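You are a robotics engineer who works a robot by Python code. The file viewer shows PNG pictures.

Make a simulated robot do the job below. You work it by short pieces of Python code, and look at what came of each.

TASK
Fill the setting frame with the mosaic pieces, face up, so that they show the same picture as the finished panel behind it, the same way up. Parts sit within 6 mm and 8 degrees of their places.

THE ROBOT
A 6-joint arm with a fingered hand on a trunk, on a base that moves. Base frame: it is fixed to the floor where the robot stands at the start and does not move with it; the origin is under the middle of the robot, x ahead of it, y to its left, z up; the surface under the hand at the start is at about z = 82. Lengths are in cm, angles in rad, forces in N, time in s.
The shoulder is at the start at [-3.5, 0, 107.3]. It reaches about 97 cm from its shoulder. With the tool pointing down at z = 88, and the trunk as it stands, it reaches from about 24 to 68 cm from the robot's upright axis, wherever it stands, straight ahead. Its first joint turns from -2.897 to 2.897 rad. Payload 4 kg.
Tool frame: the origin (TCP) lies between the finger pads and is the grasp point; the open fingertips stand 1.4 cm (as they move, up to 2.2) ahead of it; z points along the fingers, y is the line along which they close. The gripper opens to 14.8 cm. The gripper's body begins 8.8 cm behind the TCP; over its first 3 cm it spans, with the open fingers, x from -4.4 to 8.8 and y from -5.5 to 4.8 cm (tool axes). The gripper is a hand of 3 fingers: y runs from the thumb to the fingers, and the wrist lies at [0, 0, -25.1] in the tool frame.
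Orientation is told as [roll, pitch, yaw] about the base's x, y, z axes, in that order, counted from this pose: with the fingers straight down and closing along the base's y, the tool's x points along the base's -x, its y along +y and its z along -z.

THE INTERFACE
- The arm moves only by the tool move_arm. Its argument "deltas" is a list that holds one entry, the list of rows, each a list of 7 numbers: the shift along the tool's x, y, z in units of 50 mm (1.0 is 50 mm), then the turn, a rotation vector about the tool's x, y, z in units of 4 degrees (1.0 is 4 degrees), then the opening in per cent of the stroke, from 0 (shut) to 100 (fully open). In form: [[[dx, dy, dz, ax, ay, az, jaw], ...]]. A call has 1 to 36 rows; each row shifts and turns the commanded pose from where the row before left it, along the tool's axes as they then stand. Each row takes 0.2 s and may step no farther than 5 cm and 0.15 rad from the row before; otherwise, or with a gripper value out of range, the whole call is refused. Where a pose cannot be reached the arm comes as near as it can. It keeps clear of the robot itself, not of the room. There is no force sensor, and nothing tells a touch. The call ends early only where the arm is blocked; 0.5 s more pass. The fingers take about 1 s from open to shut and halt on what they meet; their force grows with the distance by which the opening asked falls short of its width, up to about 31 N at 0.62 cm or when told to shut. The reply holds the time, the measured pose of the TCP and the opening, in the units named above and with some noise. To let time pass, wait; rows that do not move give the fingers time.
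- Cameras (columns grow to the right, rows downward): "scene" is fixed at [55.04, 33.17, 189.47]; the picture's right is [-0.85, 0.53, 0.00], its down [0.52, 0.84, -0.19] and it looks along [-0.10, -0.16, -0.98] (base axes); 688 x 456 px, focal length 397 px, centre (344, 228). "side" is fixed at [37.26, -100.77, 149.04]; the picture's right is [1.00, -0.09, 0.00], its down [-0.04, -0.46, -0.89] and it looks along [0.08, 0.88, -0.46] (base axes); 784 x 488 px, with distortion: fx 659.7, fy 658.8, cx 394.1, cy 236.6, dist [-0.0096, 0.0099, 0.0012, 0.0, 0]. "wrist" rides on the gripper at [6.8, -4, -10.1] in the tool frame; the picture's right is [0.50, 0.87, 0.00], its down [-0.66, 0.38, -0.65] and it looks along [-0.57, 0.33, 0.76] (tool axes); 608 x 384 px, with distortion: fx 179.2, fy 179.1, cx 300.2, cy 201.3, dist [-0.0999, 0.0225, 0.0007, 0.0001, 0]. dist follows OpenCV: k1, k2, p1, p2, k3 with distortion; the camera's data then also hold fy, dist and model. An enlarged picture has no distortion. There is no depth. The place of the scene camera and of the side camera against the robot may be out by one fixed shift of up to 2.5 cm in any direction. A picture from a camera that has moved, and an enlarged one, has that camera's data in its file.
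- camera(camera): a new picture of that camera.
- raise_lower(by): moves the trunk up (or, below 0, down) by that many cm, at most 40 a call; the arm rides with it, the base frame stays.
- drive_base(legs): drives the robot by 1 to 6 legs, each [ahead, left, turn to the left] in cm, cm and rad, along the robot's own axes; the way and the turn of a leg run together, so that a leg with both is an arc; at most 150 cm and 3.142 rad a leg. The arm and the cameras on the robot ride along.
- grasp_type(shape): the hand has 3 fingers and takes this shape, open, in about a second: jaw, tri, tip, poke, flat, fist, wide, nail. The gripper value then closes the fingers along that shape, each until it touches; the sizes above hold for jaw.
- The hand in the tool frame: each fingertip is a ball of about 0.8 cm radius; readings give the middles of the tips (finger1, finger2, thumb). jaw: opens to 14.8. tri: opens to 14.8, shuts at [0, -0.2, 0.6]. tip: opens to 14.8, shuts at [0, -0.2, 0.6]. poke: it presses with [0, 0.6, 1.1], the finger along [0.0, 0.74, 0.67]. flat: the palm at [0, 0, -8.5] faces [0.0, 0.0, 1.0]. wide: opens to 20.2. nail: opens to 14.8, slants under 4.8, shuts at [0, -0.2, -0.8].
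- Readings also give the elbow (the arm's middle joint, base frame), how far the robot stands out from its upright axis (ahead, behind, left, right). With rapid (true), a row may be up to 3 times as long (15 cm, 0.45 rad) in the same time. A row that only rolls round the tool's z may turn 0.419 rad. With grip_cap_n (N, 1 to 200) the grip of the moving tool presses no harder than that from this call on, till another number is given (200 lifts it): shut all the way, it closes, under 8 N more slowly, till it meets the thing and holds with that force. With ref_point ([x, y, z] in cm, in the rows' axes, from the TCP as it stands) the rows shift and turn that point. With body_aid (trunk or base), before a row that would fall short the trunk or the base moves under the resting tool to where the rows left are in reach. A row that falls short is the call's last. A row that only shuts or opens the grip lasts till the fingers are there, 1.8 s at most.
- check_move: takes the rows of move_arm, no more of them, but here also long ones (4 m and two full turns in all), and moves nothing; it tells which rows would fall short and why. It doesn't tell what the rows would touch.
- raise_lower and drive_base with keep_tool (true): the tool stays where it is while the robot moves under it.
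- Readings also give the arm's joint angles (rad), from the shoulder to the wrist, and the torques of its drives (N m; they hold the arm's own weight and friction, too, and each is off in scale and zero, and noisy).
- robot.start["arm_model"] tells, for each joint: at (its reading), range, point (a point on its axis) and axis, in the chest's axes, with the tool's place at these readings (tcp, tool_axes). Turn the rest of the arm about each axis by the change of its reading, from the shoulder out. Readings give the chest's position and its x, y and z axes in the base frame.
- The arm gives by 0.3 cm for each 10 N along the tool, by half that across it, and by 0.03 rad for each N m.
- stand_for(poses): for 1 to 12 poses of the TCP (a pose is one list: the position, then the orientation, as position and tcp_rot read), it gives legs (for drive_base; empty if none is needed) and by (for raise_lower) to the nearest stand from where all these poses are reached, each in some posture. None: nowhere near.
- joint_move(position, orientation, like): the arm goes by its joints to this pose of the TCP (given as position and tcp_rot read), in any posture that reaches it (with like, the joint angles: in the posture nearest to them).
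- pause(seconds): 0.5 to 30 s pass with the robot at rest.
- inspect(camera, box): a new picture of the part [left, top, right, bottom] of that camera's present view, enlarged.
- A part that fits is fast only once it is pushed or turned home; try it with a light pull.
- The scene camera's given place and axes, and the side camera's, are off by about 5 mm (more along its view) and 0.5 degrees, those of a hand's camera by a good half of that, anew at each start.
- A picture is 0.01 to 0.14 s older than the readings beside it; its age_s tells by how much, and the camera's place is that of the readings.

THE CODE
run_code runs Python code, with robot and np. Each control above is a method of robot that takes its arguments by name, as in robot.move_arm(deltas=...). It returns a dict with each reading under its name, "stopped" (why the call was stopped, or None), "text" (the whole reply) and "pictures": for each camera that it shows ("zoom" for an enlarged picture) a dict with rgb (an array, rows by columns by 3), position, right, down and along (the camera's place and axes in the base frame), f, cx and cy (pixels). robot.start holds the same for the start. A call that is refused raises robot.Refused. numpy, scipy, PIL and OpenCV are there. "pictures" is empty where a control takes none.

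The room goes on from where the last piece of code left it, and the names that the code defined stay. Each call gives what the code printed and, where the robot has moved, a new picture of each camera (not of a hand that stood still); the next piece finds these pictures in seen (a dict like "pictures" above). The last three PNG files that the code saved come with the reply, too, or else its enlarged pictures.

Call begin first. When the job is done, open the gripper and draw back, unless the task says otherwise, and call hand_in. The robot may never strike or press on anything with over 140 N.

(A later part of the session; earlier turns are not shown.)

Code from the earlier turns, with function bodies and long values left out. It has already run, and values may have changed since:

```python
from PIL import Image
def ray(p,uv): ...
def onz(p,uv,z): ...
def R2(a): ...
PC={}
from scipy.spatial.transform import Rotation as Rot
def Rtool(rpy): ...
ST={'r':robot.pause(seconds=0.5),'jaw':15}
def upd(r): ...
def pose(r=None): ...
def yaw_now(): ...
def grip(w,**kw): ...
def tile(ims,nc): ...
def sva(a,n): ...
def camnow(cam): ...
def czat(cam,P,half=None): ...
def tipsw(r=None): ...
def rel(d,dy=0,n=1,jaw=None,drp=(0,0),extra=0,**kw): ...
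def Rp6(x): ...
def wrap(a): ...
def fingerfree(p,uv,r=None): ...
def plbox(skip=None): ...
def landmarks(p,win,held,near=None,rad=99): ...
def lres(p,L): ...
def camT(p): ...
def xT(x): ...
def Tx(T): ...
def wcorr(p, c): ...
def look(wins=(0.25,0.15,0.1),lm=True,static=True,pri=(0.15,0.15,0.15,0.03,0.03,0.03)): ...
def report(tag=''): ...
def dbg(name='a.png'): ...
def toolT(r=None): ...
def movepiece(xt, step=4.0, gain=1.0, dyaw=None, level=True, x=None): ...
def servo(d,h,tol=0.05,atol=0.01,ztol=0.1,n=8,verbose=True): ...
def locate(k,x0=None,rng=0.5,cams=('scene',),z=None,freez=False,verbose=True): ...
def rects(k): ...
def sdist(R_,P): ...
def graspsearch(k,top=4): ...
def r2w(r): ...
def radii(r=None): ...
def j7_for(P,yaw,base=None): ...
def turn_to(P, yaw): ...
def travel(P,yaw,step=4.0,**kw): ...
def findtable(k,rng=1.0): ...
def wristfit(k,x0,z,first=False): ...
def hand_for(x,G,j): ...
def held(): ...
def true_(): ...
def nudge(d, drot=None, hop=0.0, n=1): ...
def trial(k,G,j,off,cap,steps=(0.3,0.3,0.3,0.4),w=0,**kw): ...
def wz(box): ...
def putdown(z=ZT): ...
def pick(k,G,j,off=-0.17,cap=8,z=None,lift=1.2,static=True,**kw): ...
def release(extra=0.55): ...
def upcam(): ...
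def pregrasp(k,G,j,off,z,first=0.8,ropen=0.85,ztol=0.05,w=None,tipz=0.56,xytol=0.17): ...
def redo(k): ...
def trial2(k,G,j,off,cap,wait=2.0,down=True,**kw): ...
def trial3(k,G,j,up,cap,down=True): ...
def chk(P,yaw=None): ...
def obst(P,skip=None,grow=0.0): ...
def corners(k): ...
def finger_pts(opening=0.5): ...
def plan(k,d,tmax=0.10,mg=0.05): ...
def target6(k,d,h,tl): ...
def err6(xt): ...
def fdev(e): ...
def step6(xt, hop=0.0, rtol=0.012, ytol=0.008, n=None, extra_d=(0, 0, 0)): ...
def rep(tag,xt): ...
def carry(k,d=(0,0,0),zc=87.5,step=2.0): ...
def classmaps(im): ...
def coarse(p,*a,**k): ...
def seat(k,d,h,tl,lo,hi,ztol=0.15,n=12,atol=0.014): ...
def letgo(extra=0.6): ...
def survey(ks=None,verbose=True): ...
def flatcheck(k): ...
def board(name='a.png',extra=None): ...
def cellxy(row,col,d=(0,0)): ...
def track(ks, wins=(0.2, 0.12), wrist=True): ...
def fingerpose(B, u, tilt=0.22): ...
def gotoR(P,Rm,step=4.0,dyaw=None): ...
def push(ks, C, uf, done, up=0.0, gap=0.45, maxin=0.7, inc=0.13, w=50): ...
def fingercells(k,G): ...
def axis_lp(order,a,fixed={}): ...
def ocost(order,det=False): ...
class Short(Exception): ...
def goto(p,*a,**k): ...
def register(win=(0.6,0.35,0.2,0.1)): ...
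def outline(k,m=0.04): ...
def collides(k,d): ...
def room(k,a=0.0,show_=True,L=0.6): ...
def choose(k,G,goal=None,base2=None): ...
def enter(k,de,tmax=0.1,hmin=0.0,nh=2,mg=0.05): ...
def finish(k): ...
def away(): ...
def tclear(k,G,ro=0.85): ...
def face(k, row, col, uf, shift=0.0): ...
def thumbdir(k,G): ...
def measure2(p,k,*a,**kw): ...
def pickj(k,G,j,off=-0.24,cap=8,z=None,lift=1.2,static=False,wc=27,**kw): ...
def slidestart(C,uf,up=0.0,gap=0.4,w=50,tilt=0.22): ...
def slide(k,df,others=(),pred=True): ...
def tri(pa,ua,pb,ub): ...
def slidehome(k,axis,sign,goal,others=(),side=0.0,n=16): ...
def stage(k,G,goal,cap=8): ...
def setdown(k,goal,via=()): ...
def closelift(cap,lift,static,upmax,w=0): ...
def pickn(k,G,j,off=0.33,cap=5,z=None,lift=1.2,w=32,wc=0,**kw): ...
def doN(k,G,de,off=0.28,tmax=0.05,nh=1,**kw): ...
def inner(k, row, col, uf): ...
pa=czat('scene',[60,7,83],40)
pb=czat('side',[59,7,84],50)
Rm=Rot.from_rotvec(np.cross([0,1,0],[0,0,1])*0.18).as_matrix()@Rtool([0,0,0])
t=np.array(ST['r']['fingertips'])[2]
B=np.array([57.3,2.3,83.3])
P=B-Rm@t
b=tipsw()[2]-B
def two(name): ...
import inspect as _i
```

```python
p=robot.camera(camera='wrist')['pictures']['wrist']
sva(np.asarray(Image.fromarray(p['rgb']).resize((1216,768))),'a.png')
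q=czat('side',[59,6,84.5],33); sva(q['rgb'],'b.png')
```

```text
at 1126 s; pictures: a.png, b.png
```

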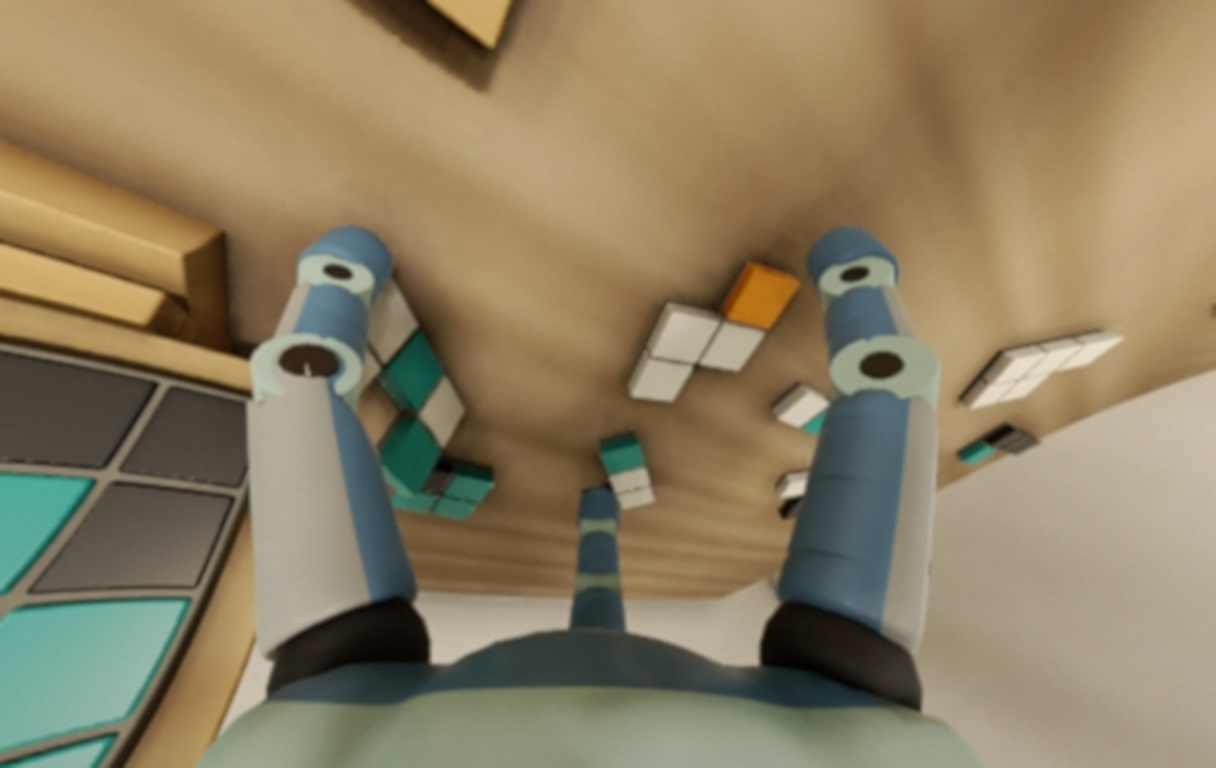

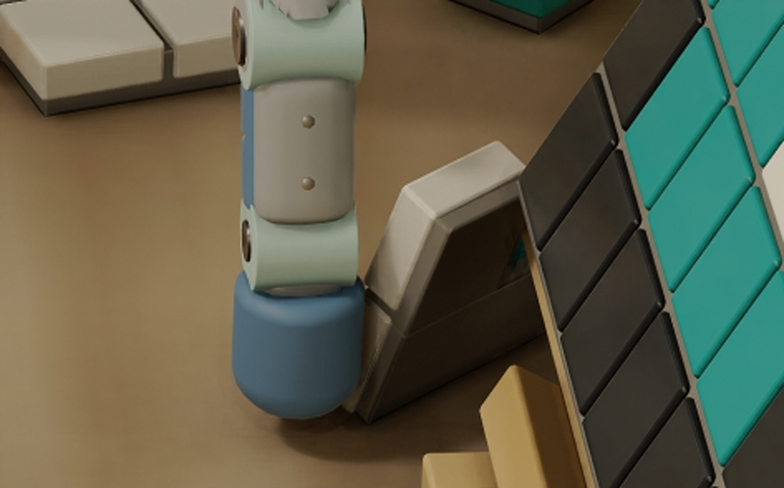

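```python
a=np.radians(48)
nudge([1.5*np.cos(a),1.5*np.sin(a),0],n=5); print(tipsw())
two('a.png')
```

```text
[[51.328 17.666 85.581]
 [65.508 17.63  85.598]
 [58.418  5.51  83.338]]
at 1128 s; pictures: scene, wrist, side, a.png
```

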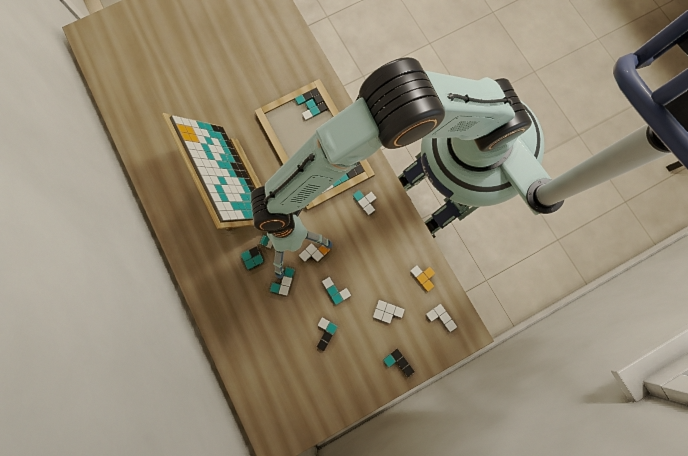

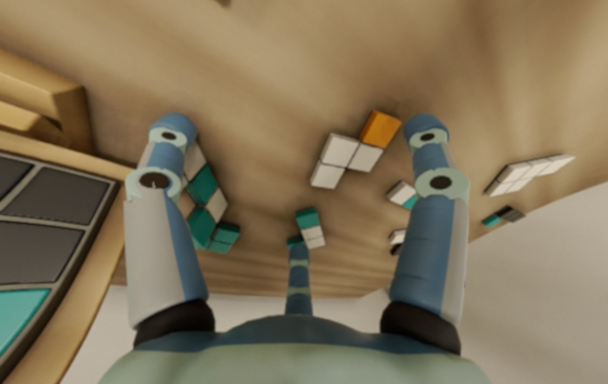

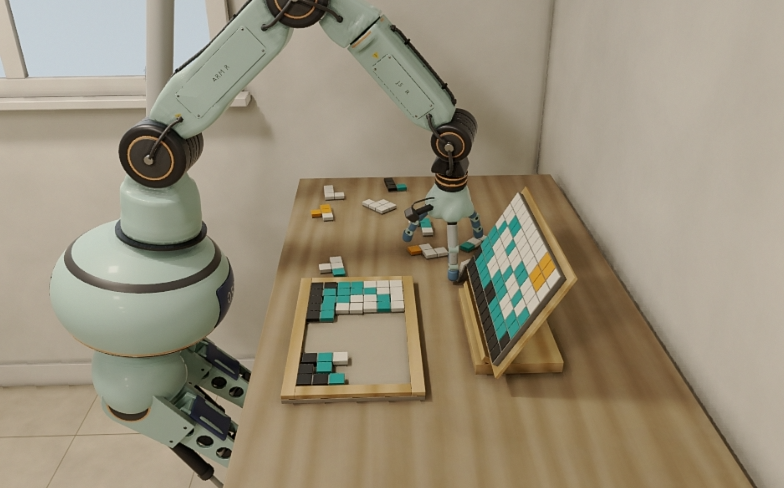

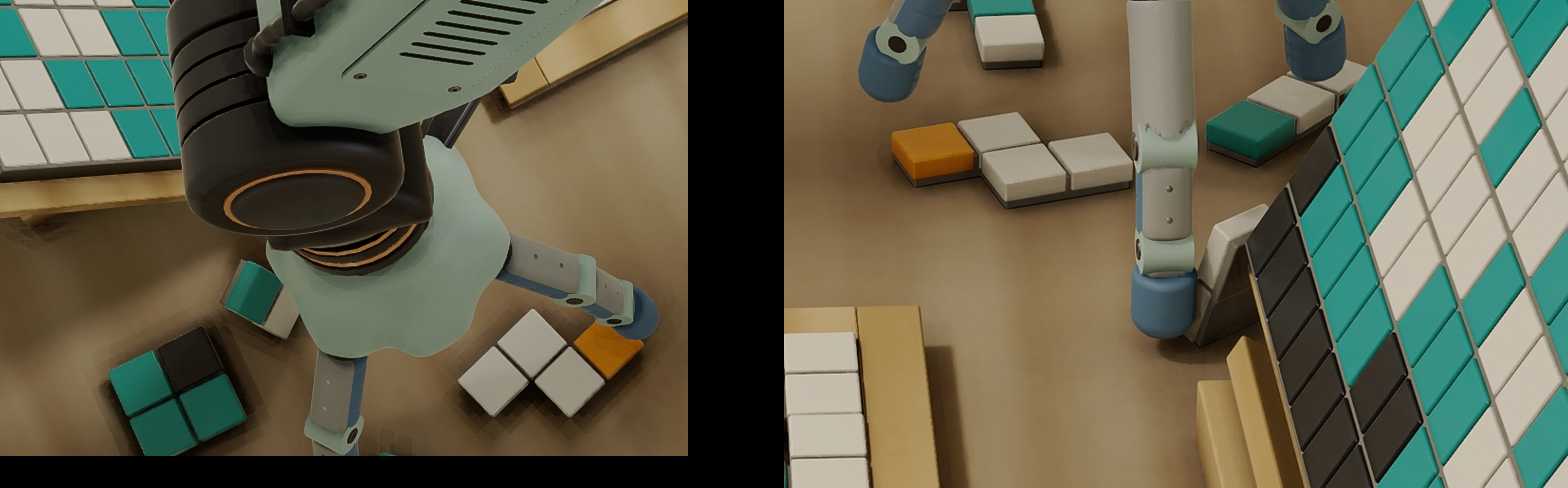

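```python
pa=czat('scene',[63,8,84],28); pb=czat('side',[60,6,85],33)
sva(pa['rgb'],'a.png'); sva(pb['rgb'],'b.png')
pw=czat('wrist',[61,8,84.5],70); sva(pw['rgb'],'c.png')
```

```text
at 1128 s; pictures: a.png, b.png, c.png
```

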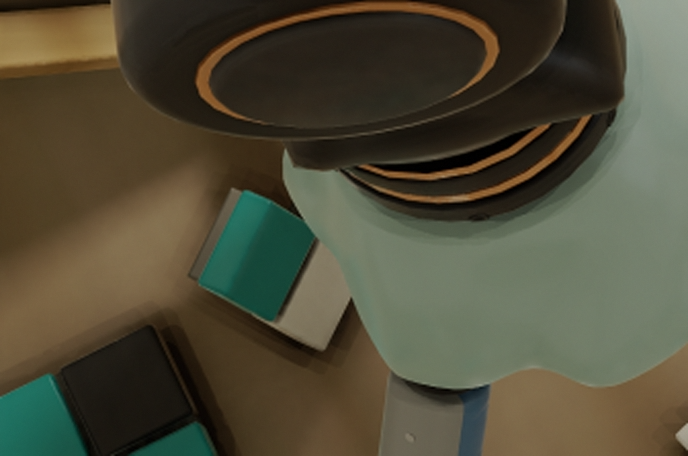

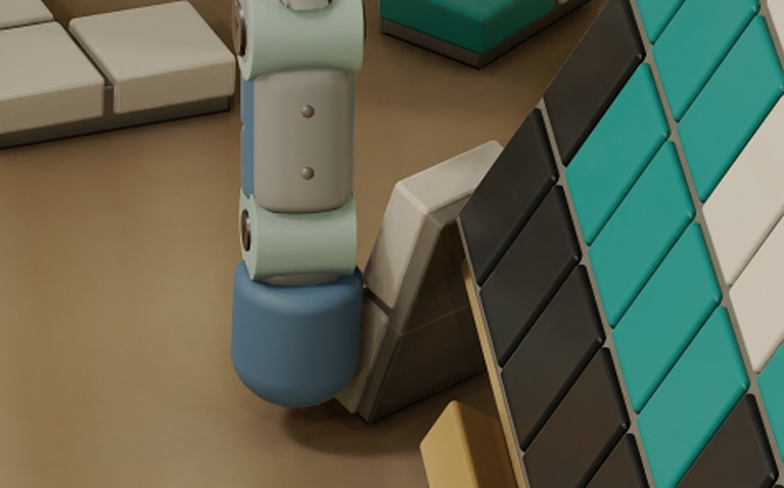

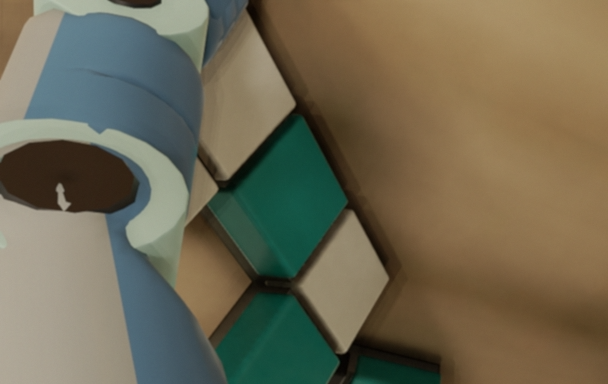

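```python
def onz(p,u,z):
    d=ray(p,[u])[0]; o=np.array(p['position']); return o+d*(z-o[2])/d[2]
B=onz(pb,(369,420),82.25); B2=onz(pb,(486,370),82.25); print(B,B2,np.degrees(np.arctan2(*(B2-B)[[1,0]])))
u=(B2-B)/np.linalg.norm(B2-B)
d=ray(pb,[(430,214)])[0]; o=np.array(pb['position']); t=((B-o)@u)/(d@u); Tt=o+t*d; print(Tt,np.linalg.norm(Tt-B),np.degrees(np.arcsin((Tt-B)[2]/np.linalg.norm(Tt-B))))
print(onz(pa,(322,351),82.7),onz(pa,(190,277),86.6),onz(pa,(232,189),86.6))
print(onz(pb,(458,218),87.0),onz(pb,(462,262),85.5))
```

```text
[59.611  5.296 82.25 ] [61.769  6.631 82.25 ] 31.748950320009055
[60.222  4.309 86.567] 4.4699375668151635 74.94423033105214
[64.781  9.891 82.7  ] [66.026  7.927 86.6  ] [64.344  6.756 86.6  ]
[60.469  3.397 87.   ] [60.832  4.592 85.5  ]
at 1128 s; pictures: none, as the robot has not moved
```

```python
t=tipsw()[2]
nudge(np.array([58.3,4.6,83.25])-t,n=2); print(tipsw()[2])
t=tipsw()[2]; nudge(np.array([58.85,4.4,83.25])-t,n=2); print(tipsw()[2])
a=np.radians(66)
nudge([2.0*np.cos(a),2.0*np.sin(a),0],n=6); print(tipsw()[2])
two('a.png')
```

```text
[58.348  4.774 83.292]
[58.708  4.374 83.252]
[59.488  6.08  83.198]
at 1131 s; pictures: scene, wrist, side, a.png
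```

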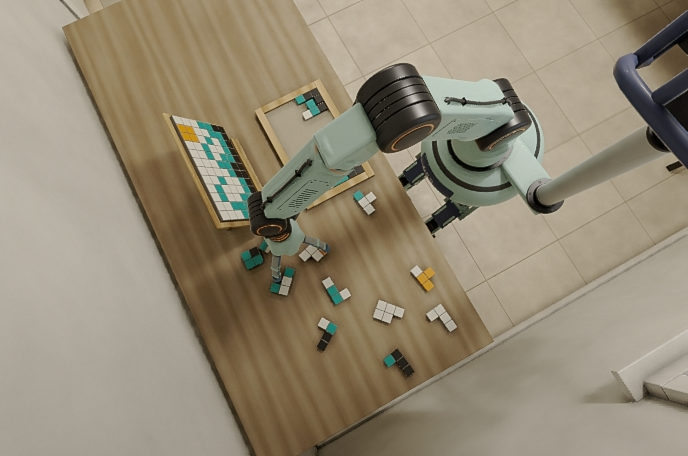

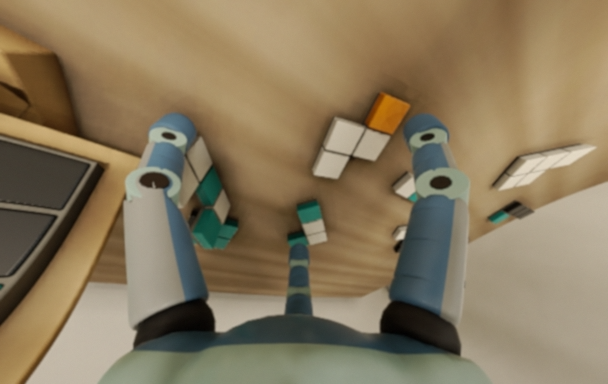

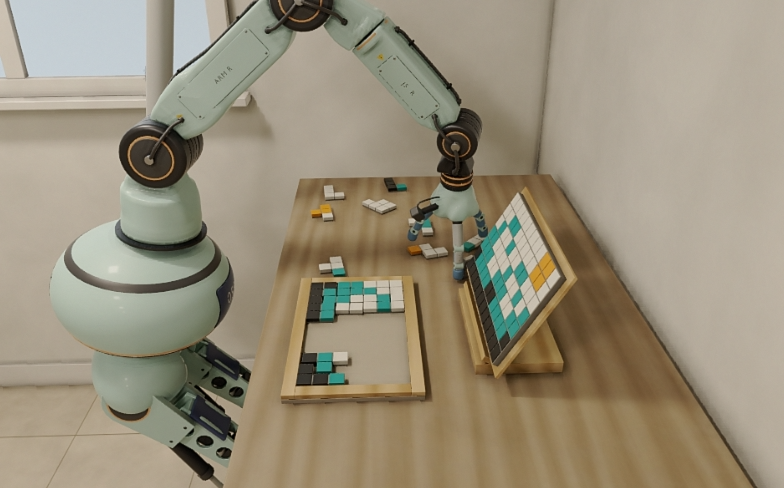

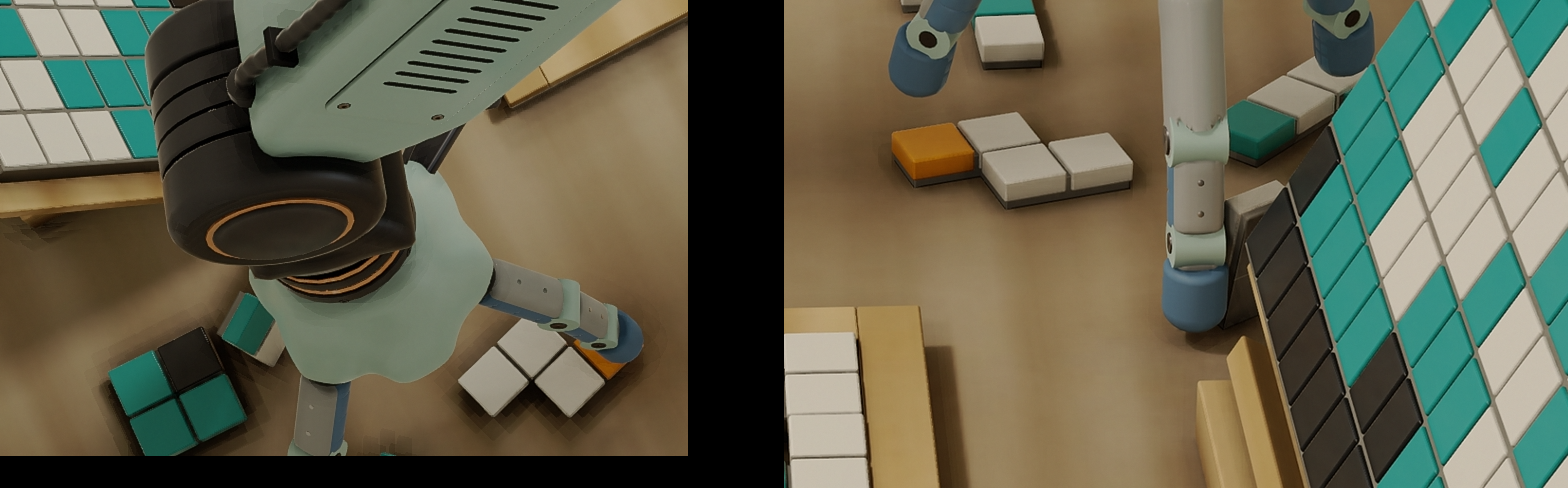

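```python
pa=czat('scene',[64,9,84],28); pb=czat('side',[61,7,85],33)
sva(pa['rgb'],'a.png'); sva(pb['rgb'],'b.png')
pw=czat('wrist',[62,8,85],70); sva(pw['rgb'],'c.png')
```

```text
at 1131 s; pictures: a.png, b.png, c.png
```

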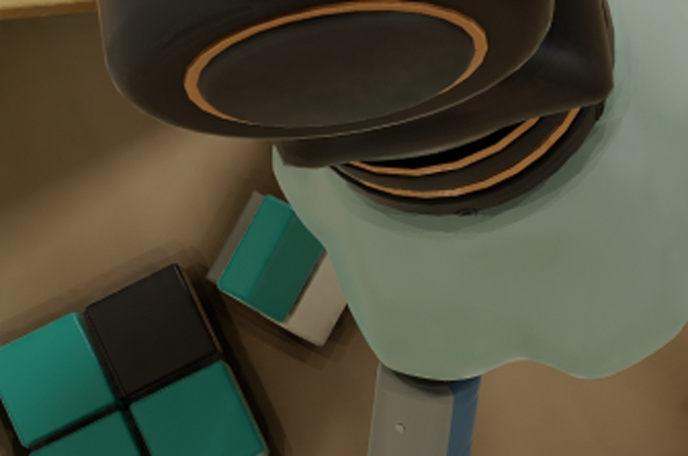

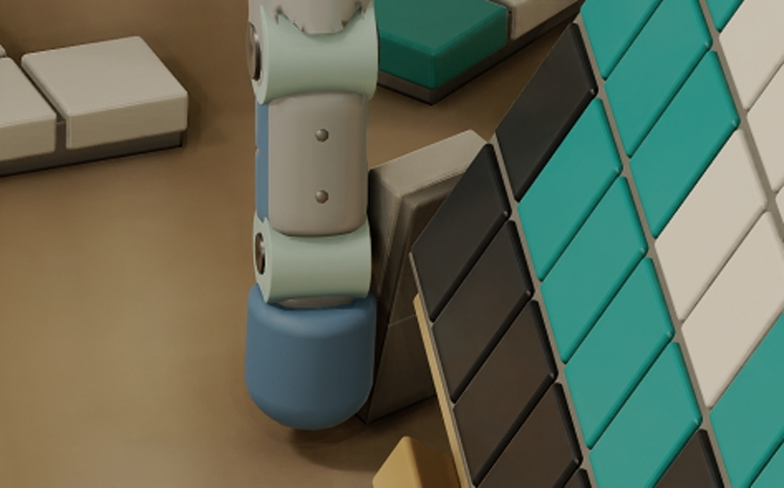

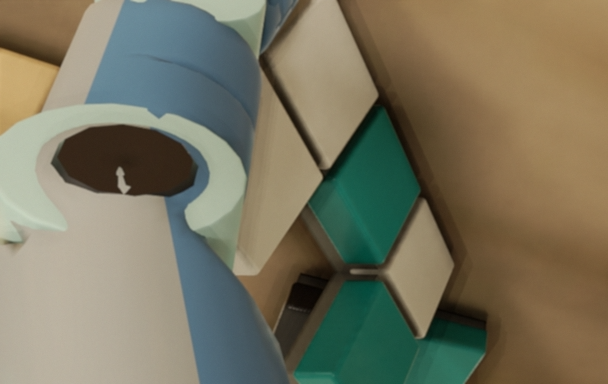

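```python
nudge([-1.5,-0.6,0],n=4); print(tipsw()[2])
robot.pause(seconds=1.0)
rel([-3,0,0],n=2)
rel([0,2,8],n=3)
goto([47,20,95],yaw_now())
two('a.png'); print(ST['r']['joint angles'])
```

```text
[58.053  5.49  83.188]
[-0.099, 0.112, 0.0, 2.084, -0.03, 0.773, -1.443]
at 1136 s; pictures: scene, wrist, side, a.png
```

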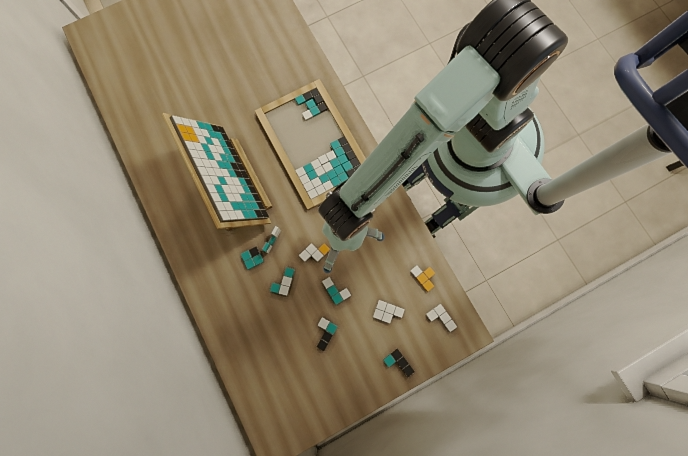

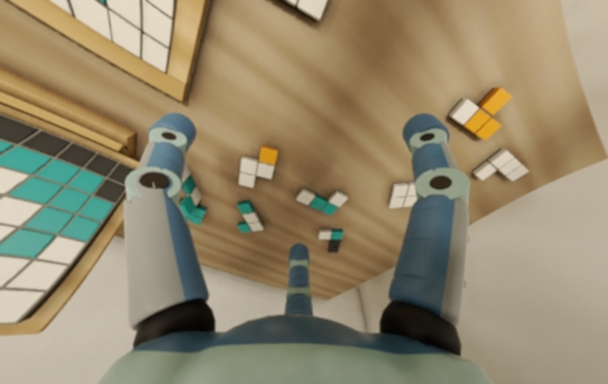

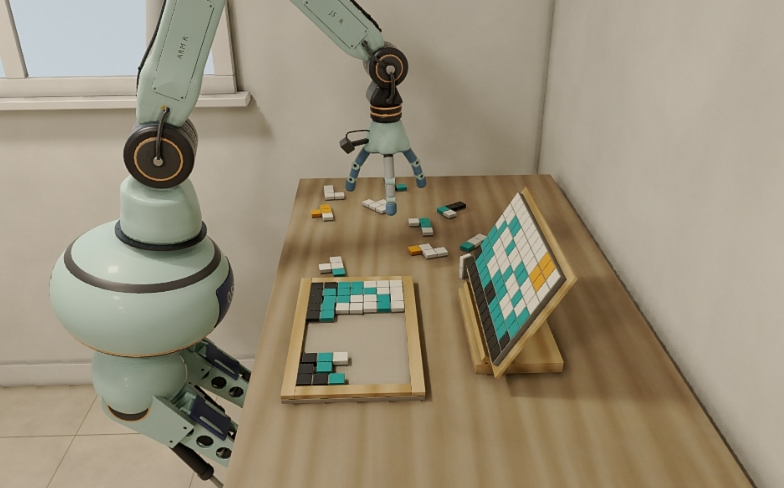

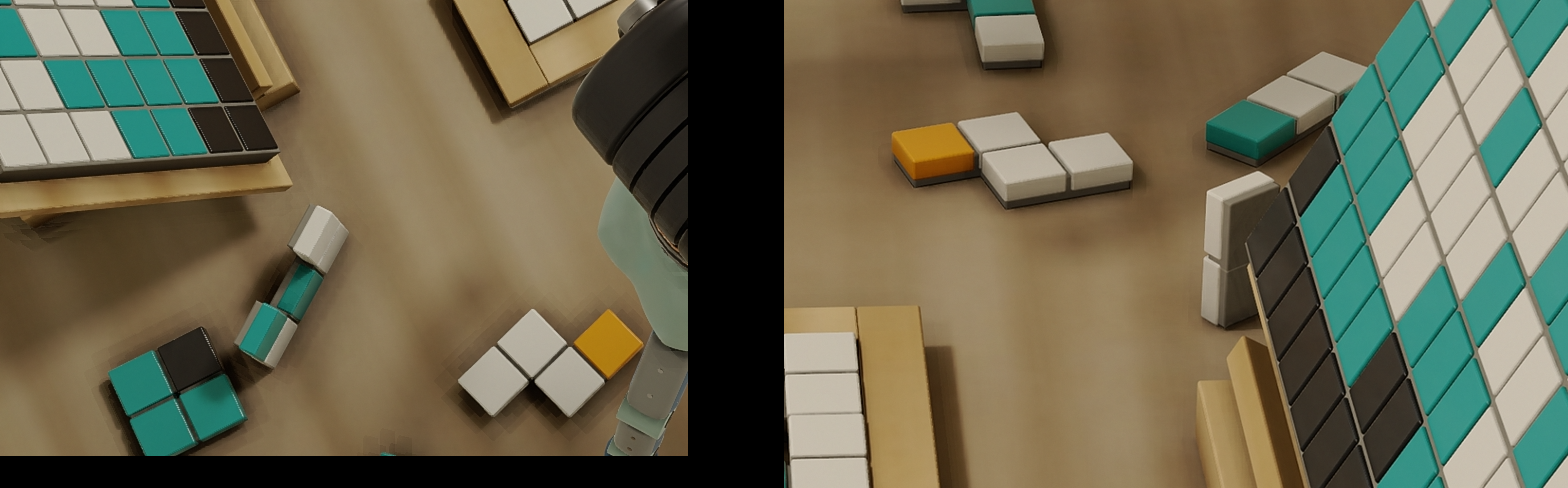

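```python
pa=czat('scene',[63,8.5,85],28); sva(pa['rgb'],'a.png')
```

```text
at 1136 s; pictures: a.png
```

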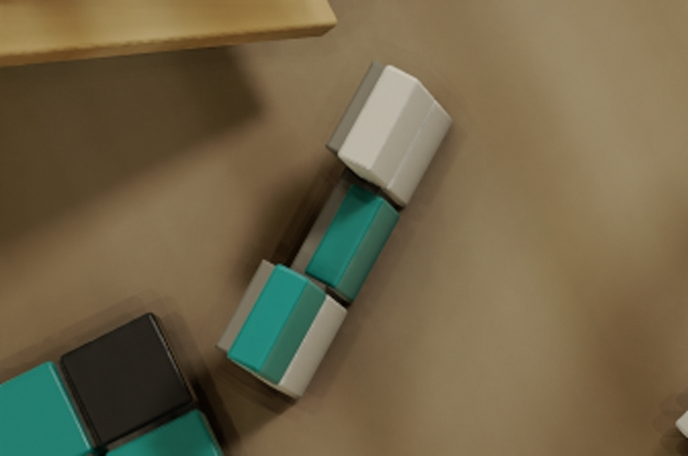

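```python
A=onz(pa,(373,62),86.95); Bq=onz(pa,(217,347),86.95); print(A,Bq,np.linalg.norm(A-Bq))
ub=(Bq-A)[:2]/np.linalg.norm((Bq-A)[:2]); nf=np.array([-ub[1],ub[0]]); Cu=(A+Bq)[:2]/2+0.5*nf
print('bar az',np.degrees(np.arctan2(ub[1],ub[0])),'centre',Cu, 'front bottom',onz(pa,(297,399),82.25),onz(pa,(451,120),82.25))
print('7 corner',onz(pa,(150,312),83.2),onz(pa,(194,400),83.2),'panel corner',onz(pa,(336,28),85.5))
ywU=wrap(np.arctan2(-nf[1],-nf[0])-np.pi/2); print(ywU,j7_for(Cu,ywU),j7_for(Cu,ywU+np.pi))
print([ (w,) for w in (r2w(1.75),r2w(2.6),r2w(3.0))])
```

```text
[60.559  6.279 86.95 ] [66.369  9.833 86.95 ] 6.81046295864768
bar az 31.45857566574082 centre [63.203  8.482] front bottom [65.945 10.656 82.25 ] [59.973  7.061 82.25 ]
7 corner [67.624  7.519 83.2  ] [67.76   9.701 83.2  ] panel corner [60.933  4.821 85.5  ]
-2.5925369302348487 0.9345936562342327 -2.2069989973555604
[(17.058823529411764,), (27.058823529411764,), (31.764705882352942,)]
at 1136 s; pictures: none, as the robot has not moved
```

```python
ywU=wrap(ywU+np.pi)
RU=Rot.from_rotvec(0.15*np.array([-nf[1],nf[0],0])).as_matrix()@Rtool([0,0,ywU])
print('tool z',RU[:,2],'tool y',RU[:,1])
tipc=np.array([*(Cu+0.6*nf),83.8]); PU=tipc-0.6*RU[:,2]
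grip(30)
travel([56,14,93],ywU)
gotoR(PU+[0,0,7],RU,step=2)
gotoR(PU+[0,0,4.6],RU,step=1)
print(tipsw()); two('a.png')
sva(czat('wrist',[*Cu,85.5],90)['rgb'],'b.png')
```

```text
tool z [ 0.078 -0.127 -0.989] tool y [-0.516  0.843 -0.149]
[[59.67   9.376 88.202]
 [63.96  12.097 88.191]
 [64.095  6.803 88.938]]
at 1142 s; pictures: scene, wrist, side, a.png, b.png
```

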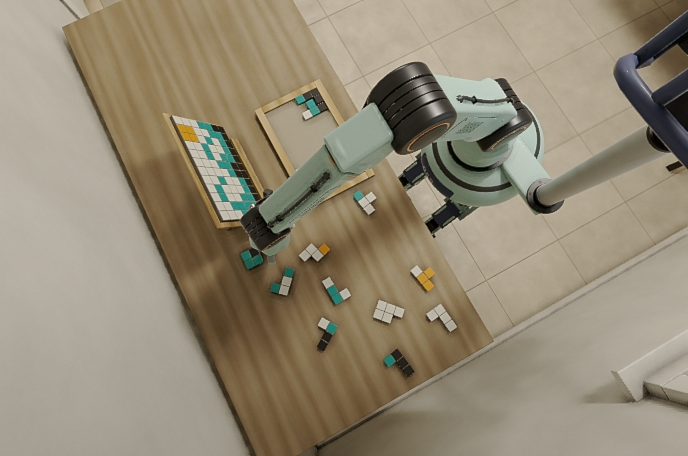

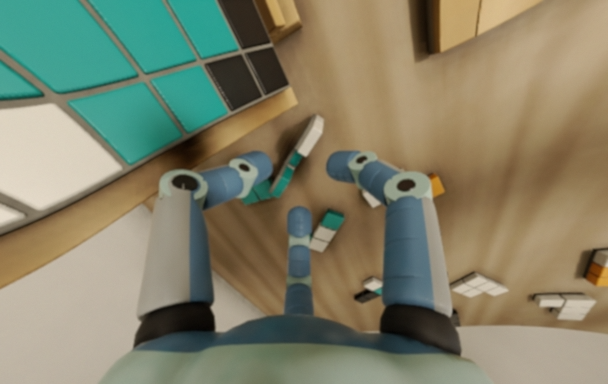

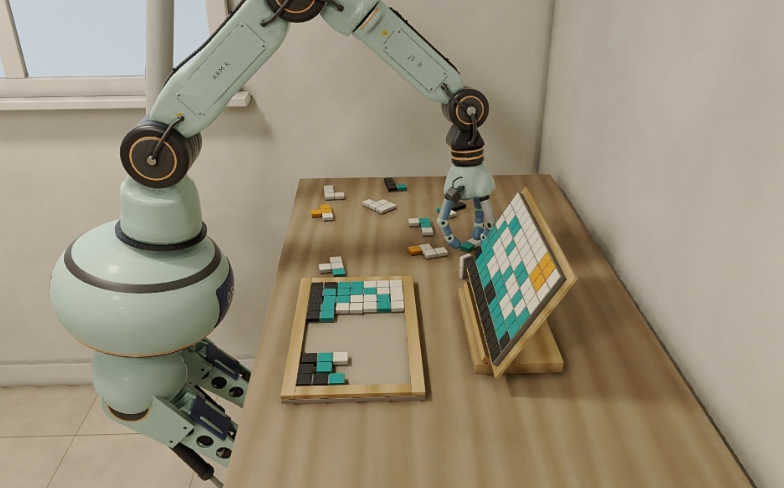

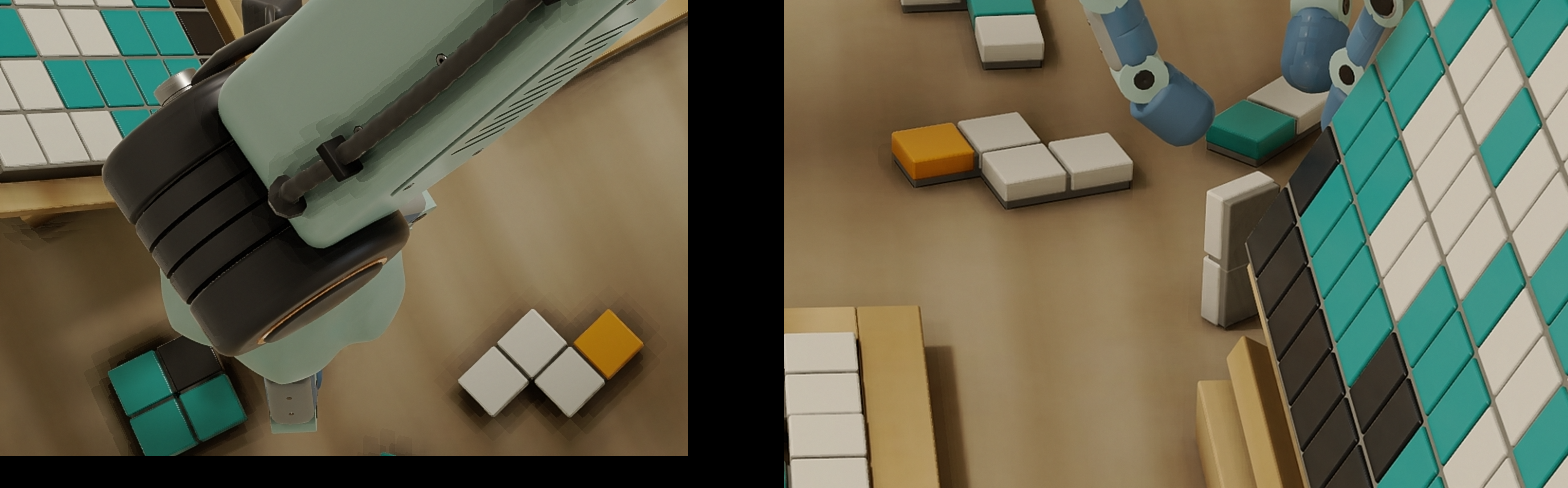

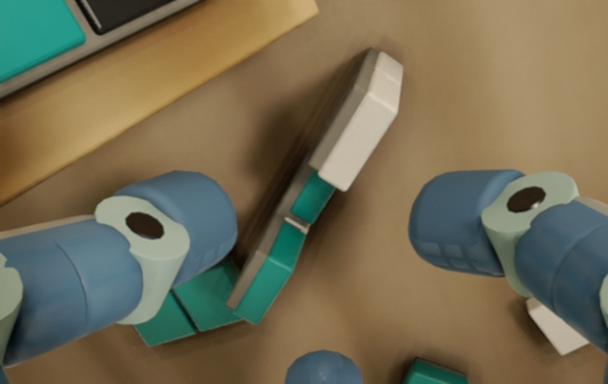

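```python
pw=seen['wrist']; pwz=wz([130,110,330,236]); sva(pwz['rgb'],'a.png')
ps=czat('scene',[65,7,90],57); sva(ps['rgb'],'b.png')
p0,Ra=pose()
# knuckle axis ends seen in the wrist picture: intersect with plane tool x=+0.9
pw=camnow('wrist')
for uv in [(185,183),(160,185),(243,167)]:
    d=ray(pw,[uv])[0]; o=np.array(pw['position']); t=((p0+0.9*Ra[:,0]-o)@Ra[:,0])/(d@Ra[:,0]); X=o+t*d; print(uv,X,Ra.T@(X-p0))
for uv in [(297,104),(200,161),(100,222),(0,290)]:
    d=ray(pw,[uv])[0]; o=np.array(pw['position'])
    n=np.array([-0.866*np.cos(-.06),-0.866*np.sin(-.06),0.5]); t=((np.array([60.93,4.8,85.5])-o)@n)/(d@n); print('edge',o+t*d)
```

```text
(185, 183) [64.434  4.747 94.475] [ 0.9  -5.81 -4.62]
(160, 185) [64.721  4.284 95.131] [ 0.9   -6.45  -5.184]
(243, 167) [63.744  5.847 91.576] [ 0.9   -4.08  -1.956]
edge [60.914  4.766 85.475]
edge [64.952  4.436 92.492]
edge [67.156  4.143 96.332]
edge [68.407  4.352 98.473]
at 1142 s; pictures: a.png, b.png
```

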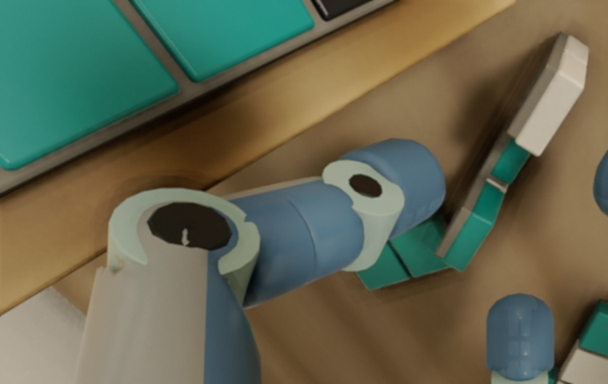

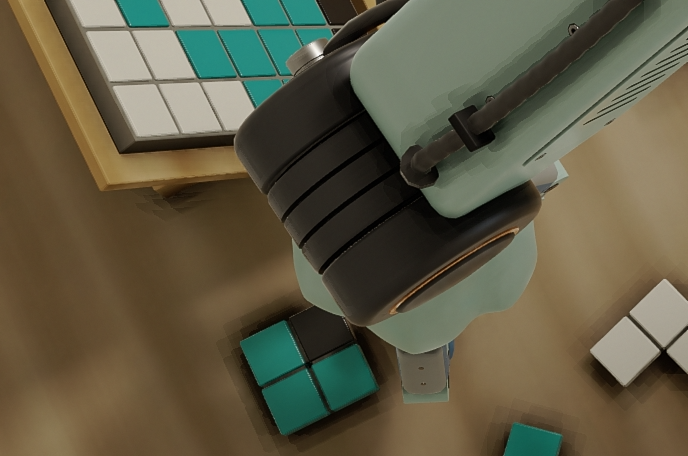

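```python
Rf=lambda a:Rot.from_rotvec(a*np.array([-nf[1],nf[0],0])).as_matrix()
Rb=Rot.from_rotvec(0.12*np.array([-ub[1],ub[0],0])).as_matrix()
RU=Rf(0.25)@Rb@Rtool([0,0,ywU])
tipc=np.array([*(Cu+0.9*nf+0.25*ub),83.92]); PU=tipc-0.6*RU[:,2]
gotoR(PU+[0,0,5.2],RU,step=1)
p0,Ra=pose(); print(tipsw(),'knuckle',p0+Ra@[0.9,-6.75,-4.6])
gotoR(PU+[0,0,2.5],RU,step=0.6)
p0,Ra=pose(); print(tipsw(),'knuckle',p0+Ra@[0.9,-6.75,-4.6])
two('a.png'); sva(wz([130,70,430,260])['rgb'],'b.png')
```

```text
[[60.141  9.317 89.048]
 [64.5   11.861 88.467]
 [64.524  6.716 89.927]] knuckle [65.552  4.636 95.884]
[[60.23   9.328 86.448]
 [64.562 11.916 85.853]
 [64.641  6.771 87.312]] knuckle [65.711  4.7   93.264]
at 1145 s; pictures: scene, wrist, side, a.png, b.png
```

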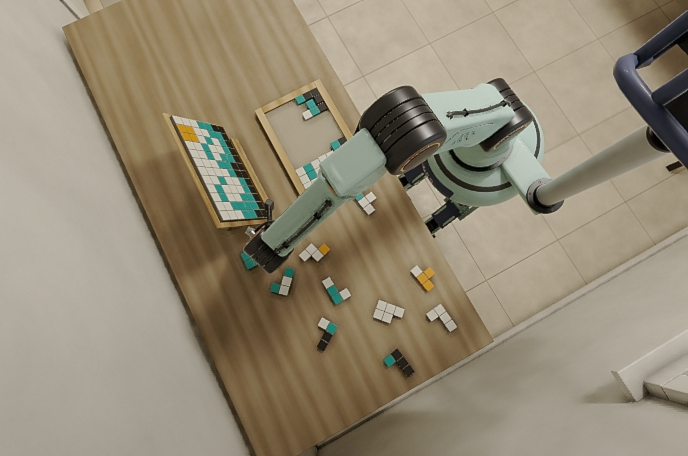

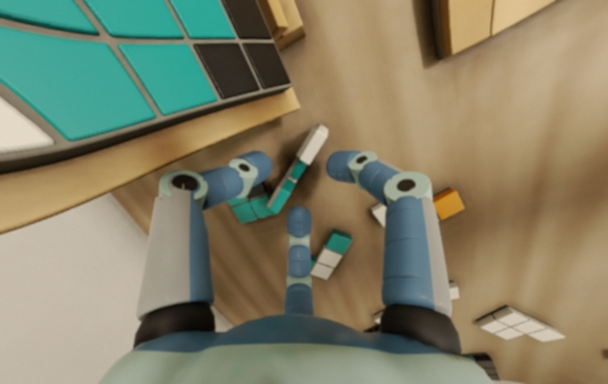

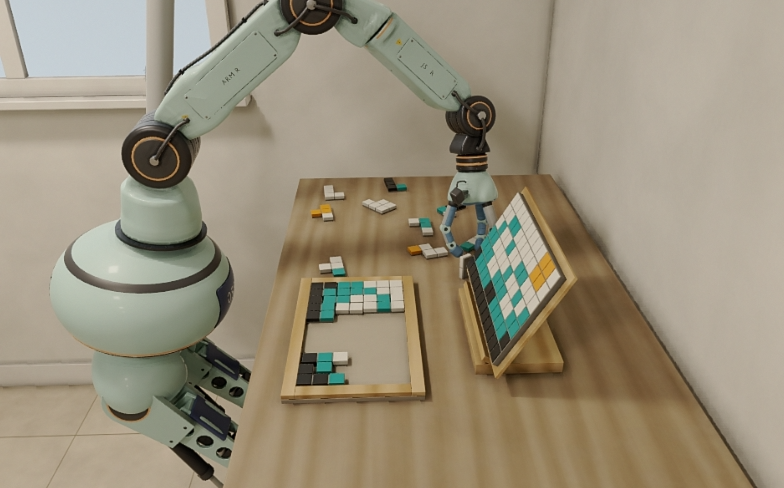

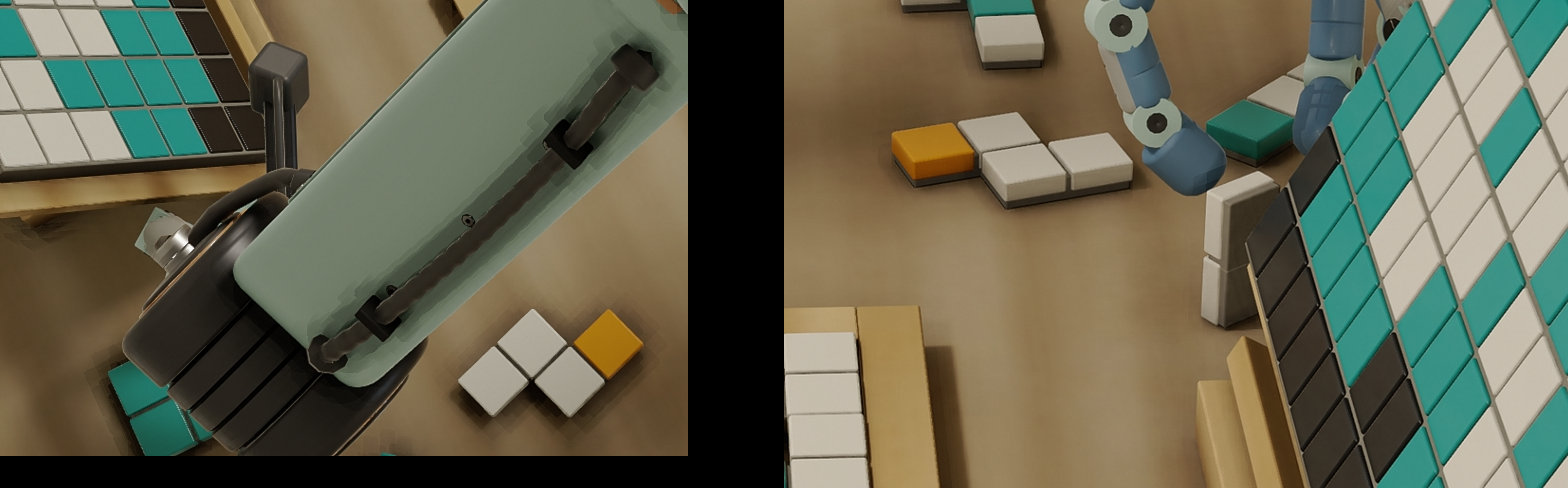

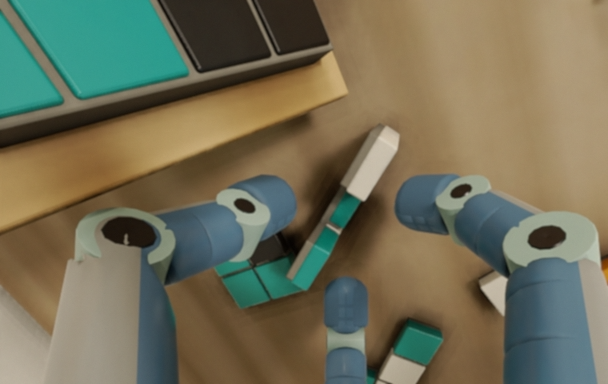

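```python
gotoR(PU+[0,0.1,0.0],RU,step=0.6); print(tipsw())
grip(8,grip_cap_n=6); robot.pause(seconds=1.5); upd(robot.pause(seconds=0.5)); print(tipsw(),radii())
sva(wz([130,70,430,260])['rgb'],'b.png')
rel([-0.3,0.8,0.5],n=3); upd(robot.pause(seconds=0.5))
two('a.png'); sva(wz([130,70,430,260])['rgb'],'c.png')
```

```text
[[59.954  9.446 83.957]
 [64.308 12.    83.381]
 [64.34   6.861 84.866]]
[[61.708  9.44  84.152]
 [63.536 10.554 83.94 ]
 [63.729  8.103 84.55 ]] [1.166 1.326 1.621]
at 1151 s; pictures: scene, wrist, side, b.png, a.png, c.png
```

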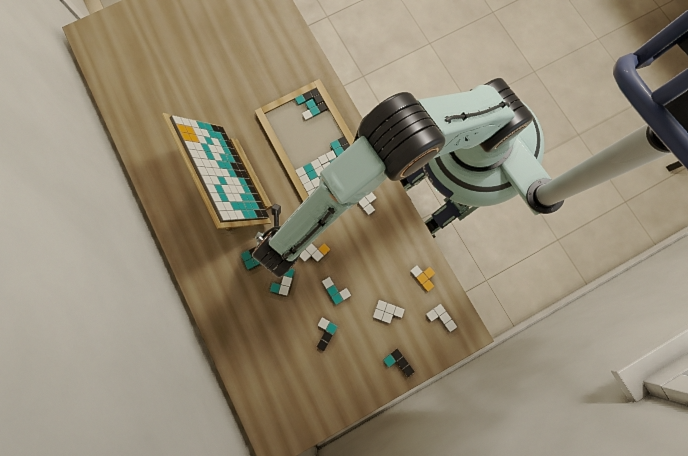

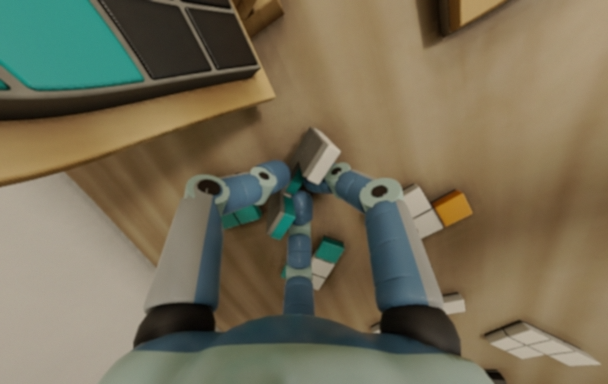

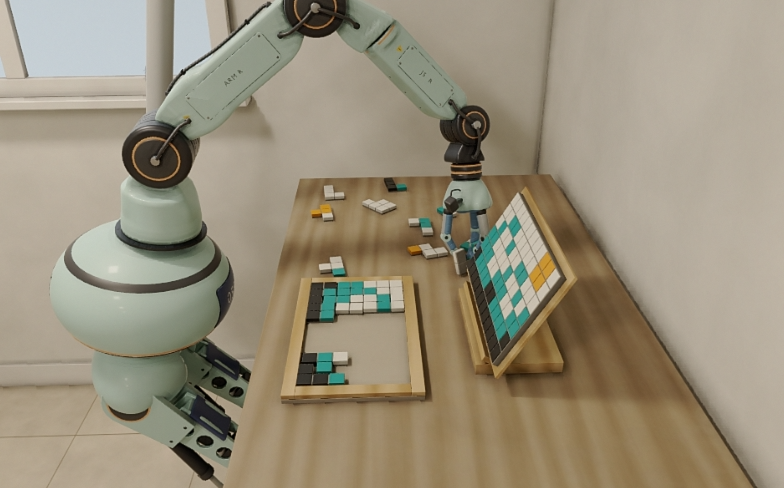

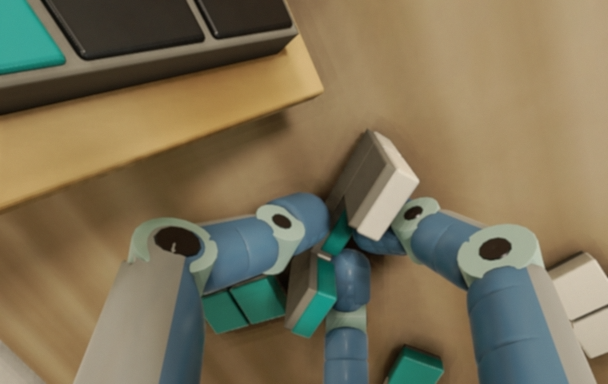

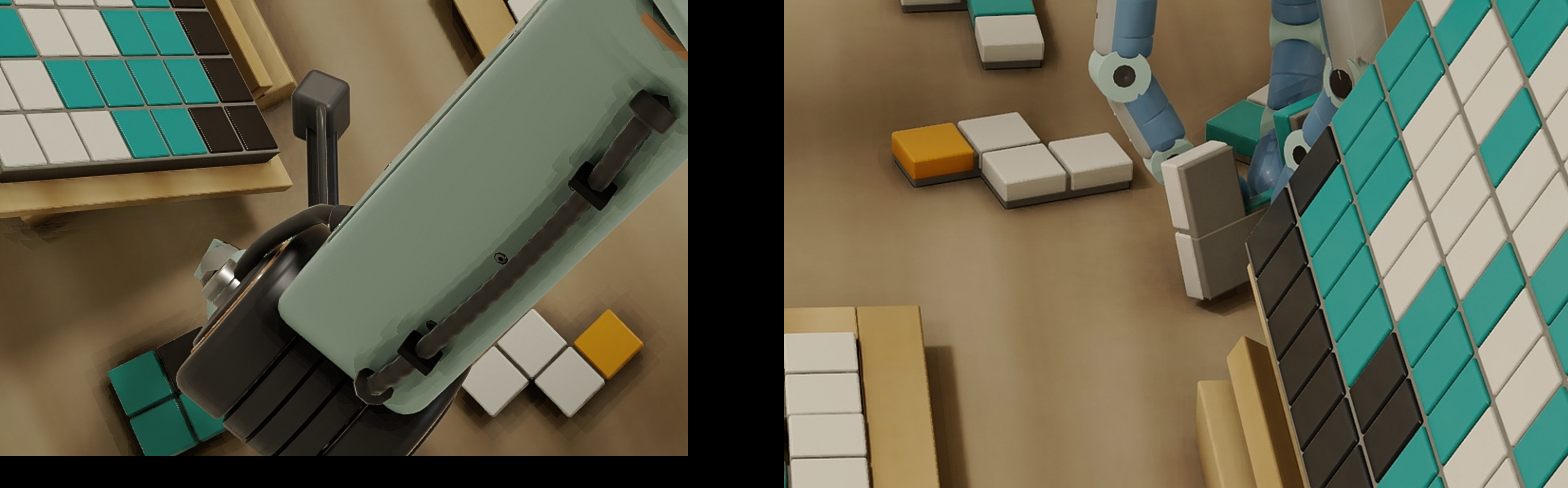

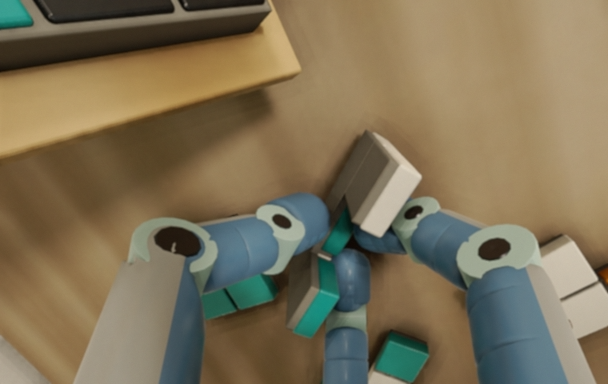

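```python
p0,Ra=pose(); Pg=p0-[-0.3,0.8,0.5]
lean=0.30
Ef=np.array([*(Cu+0.5*nf),82.25]); Eb=Ef-1.02*np.array([*(nf*np.cos(lean)),-np.sin(lean)])
Ebt=Ra.T@(Eb-Pg); print(Ebt)
rel([-1,1.2,1.2],n=4)
gotoR([55,11.5,pose()[0][2]+0.3],RU,step=1.2)
dl=np.radians(180)-np.arctan2(-nf[1],-nf[0])-2*np.pi; print(dl)
Rz=Rot.from_rotvec([0,0,dl]).as_matrix()
RU2=Rz@Rf(0.25-lean-0.36)@Rb@Rtool([0,0,ywU])
Et=np.array([47,17,82.25]); P2=Et-RU2@Ebt; print(P2)
gotoR([47,14,pose()[0][2]],RU,step=1.2)
gotoR(P2+[0,0,2.0],RU2,step=1.2)
print(tipsw())
sva(czat('side',[46,17,85],50)['rgb'],'a.png')
```

```text
[-0.054 -1.235  2.322]
-2.1198520501498415
[47.211 16.776 84.862]
[[47.849 17.629 86.781]
 [47.862 15.534 86.709]
 [45.845 16.689 85.627]]
at 1159 s; pictures: scene, wrist, side, a.png
```

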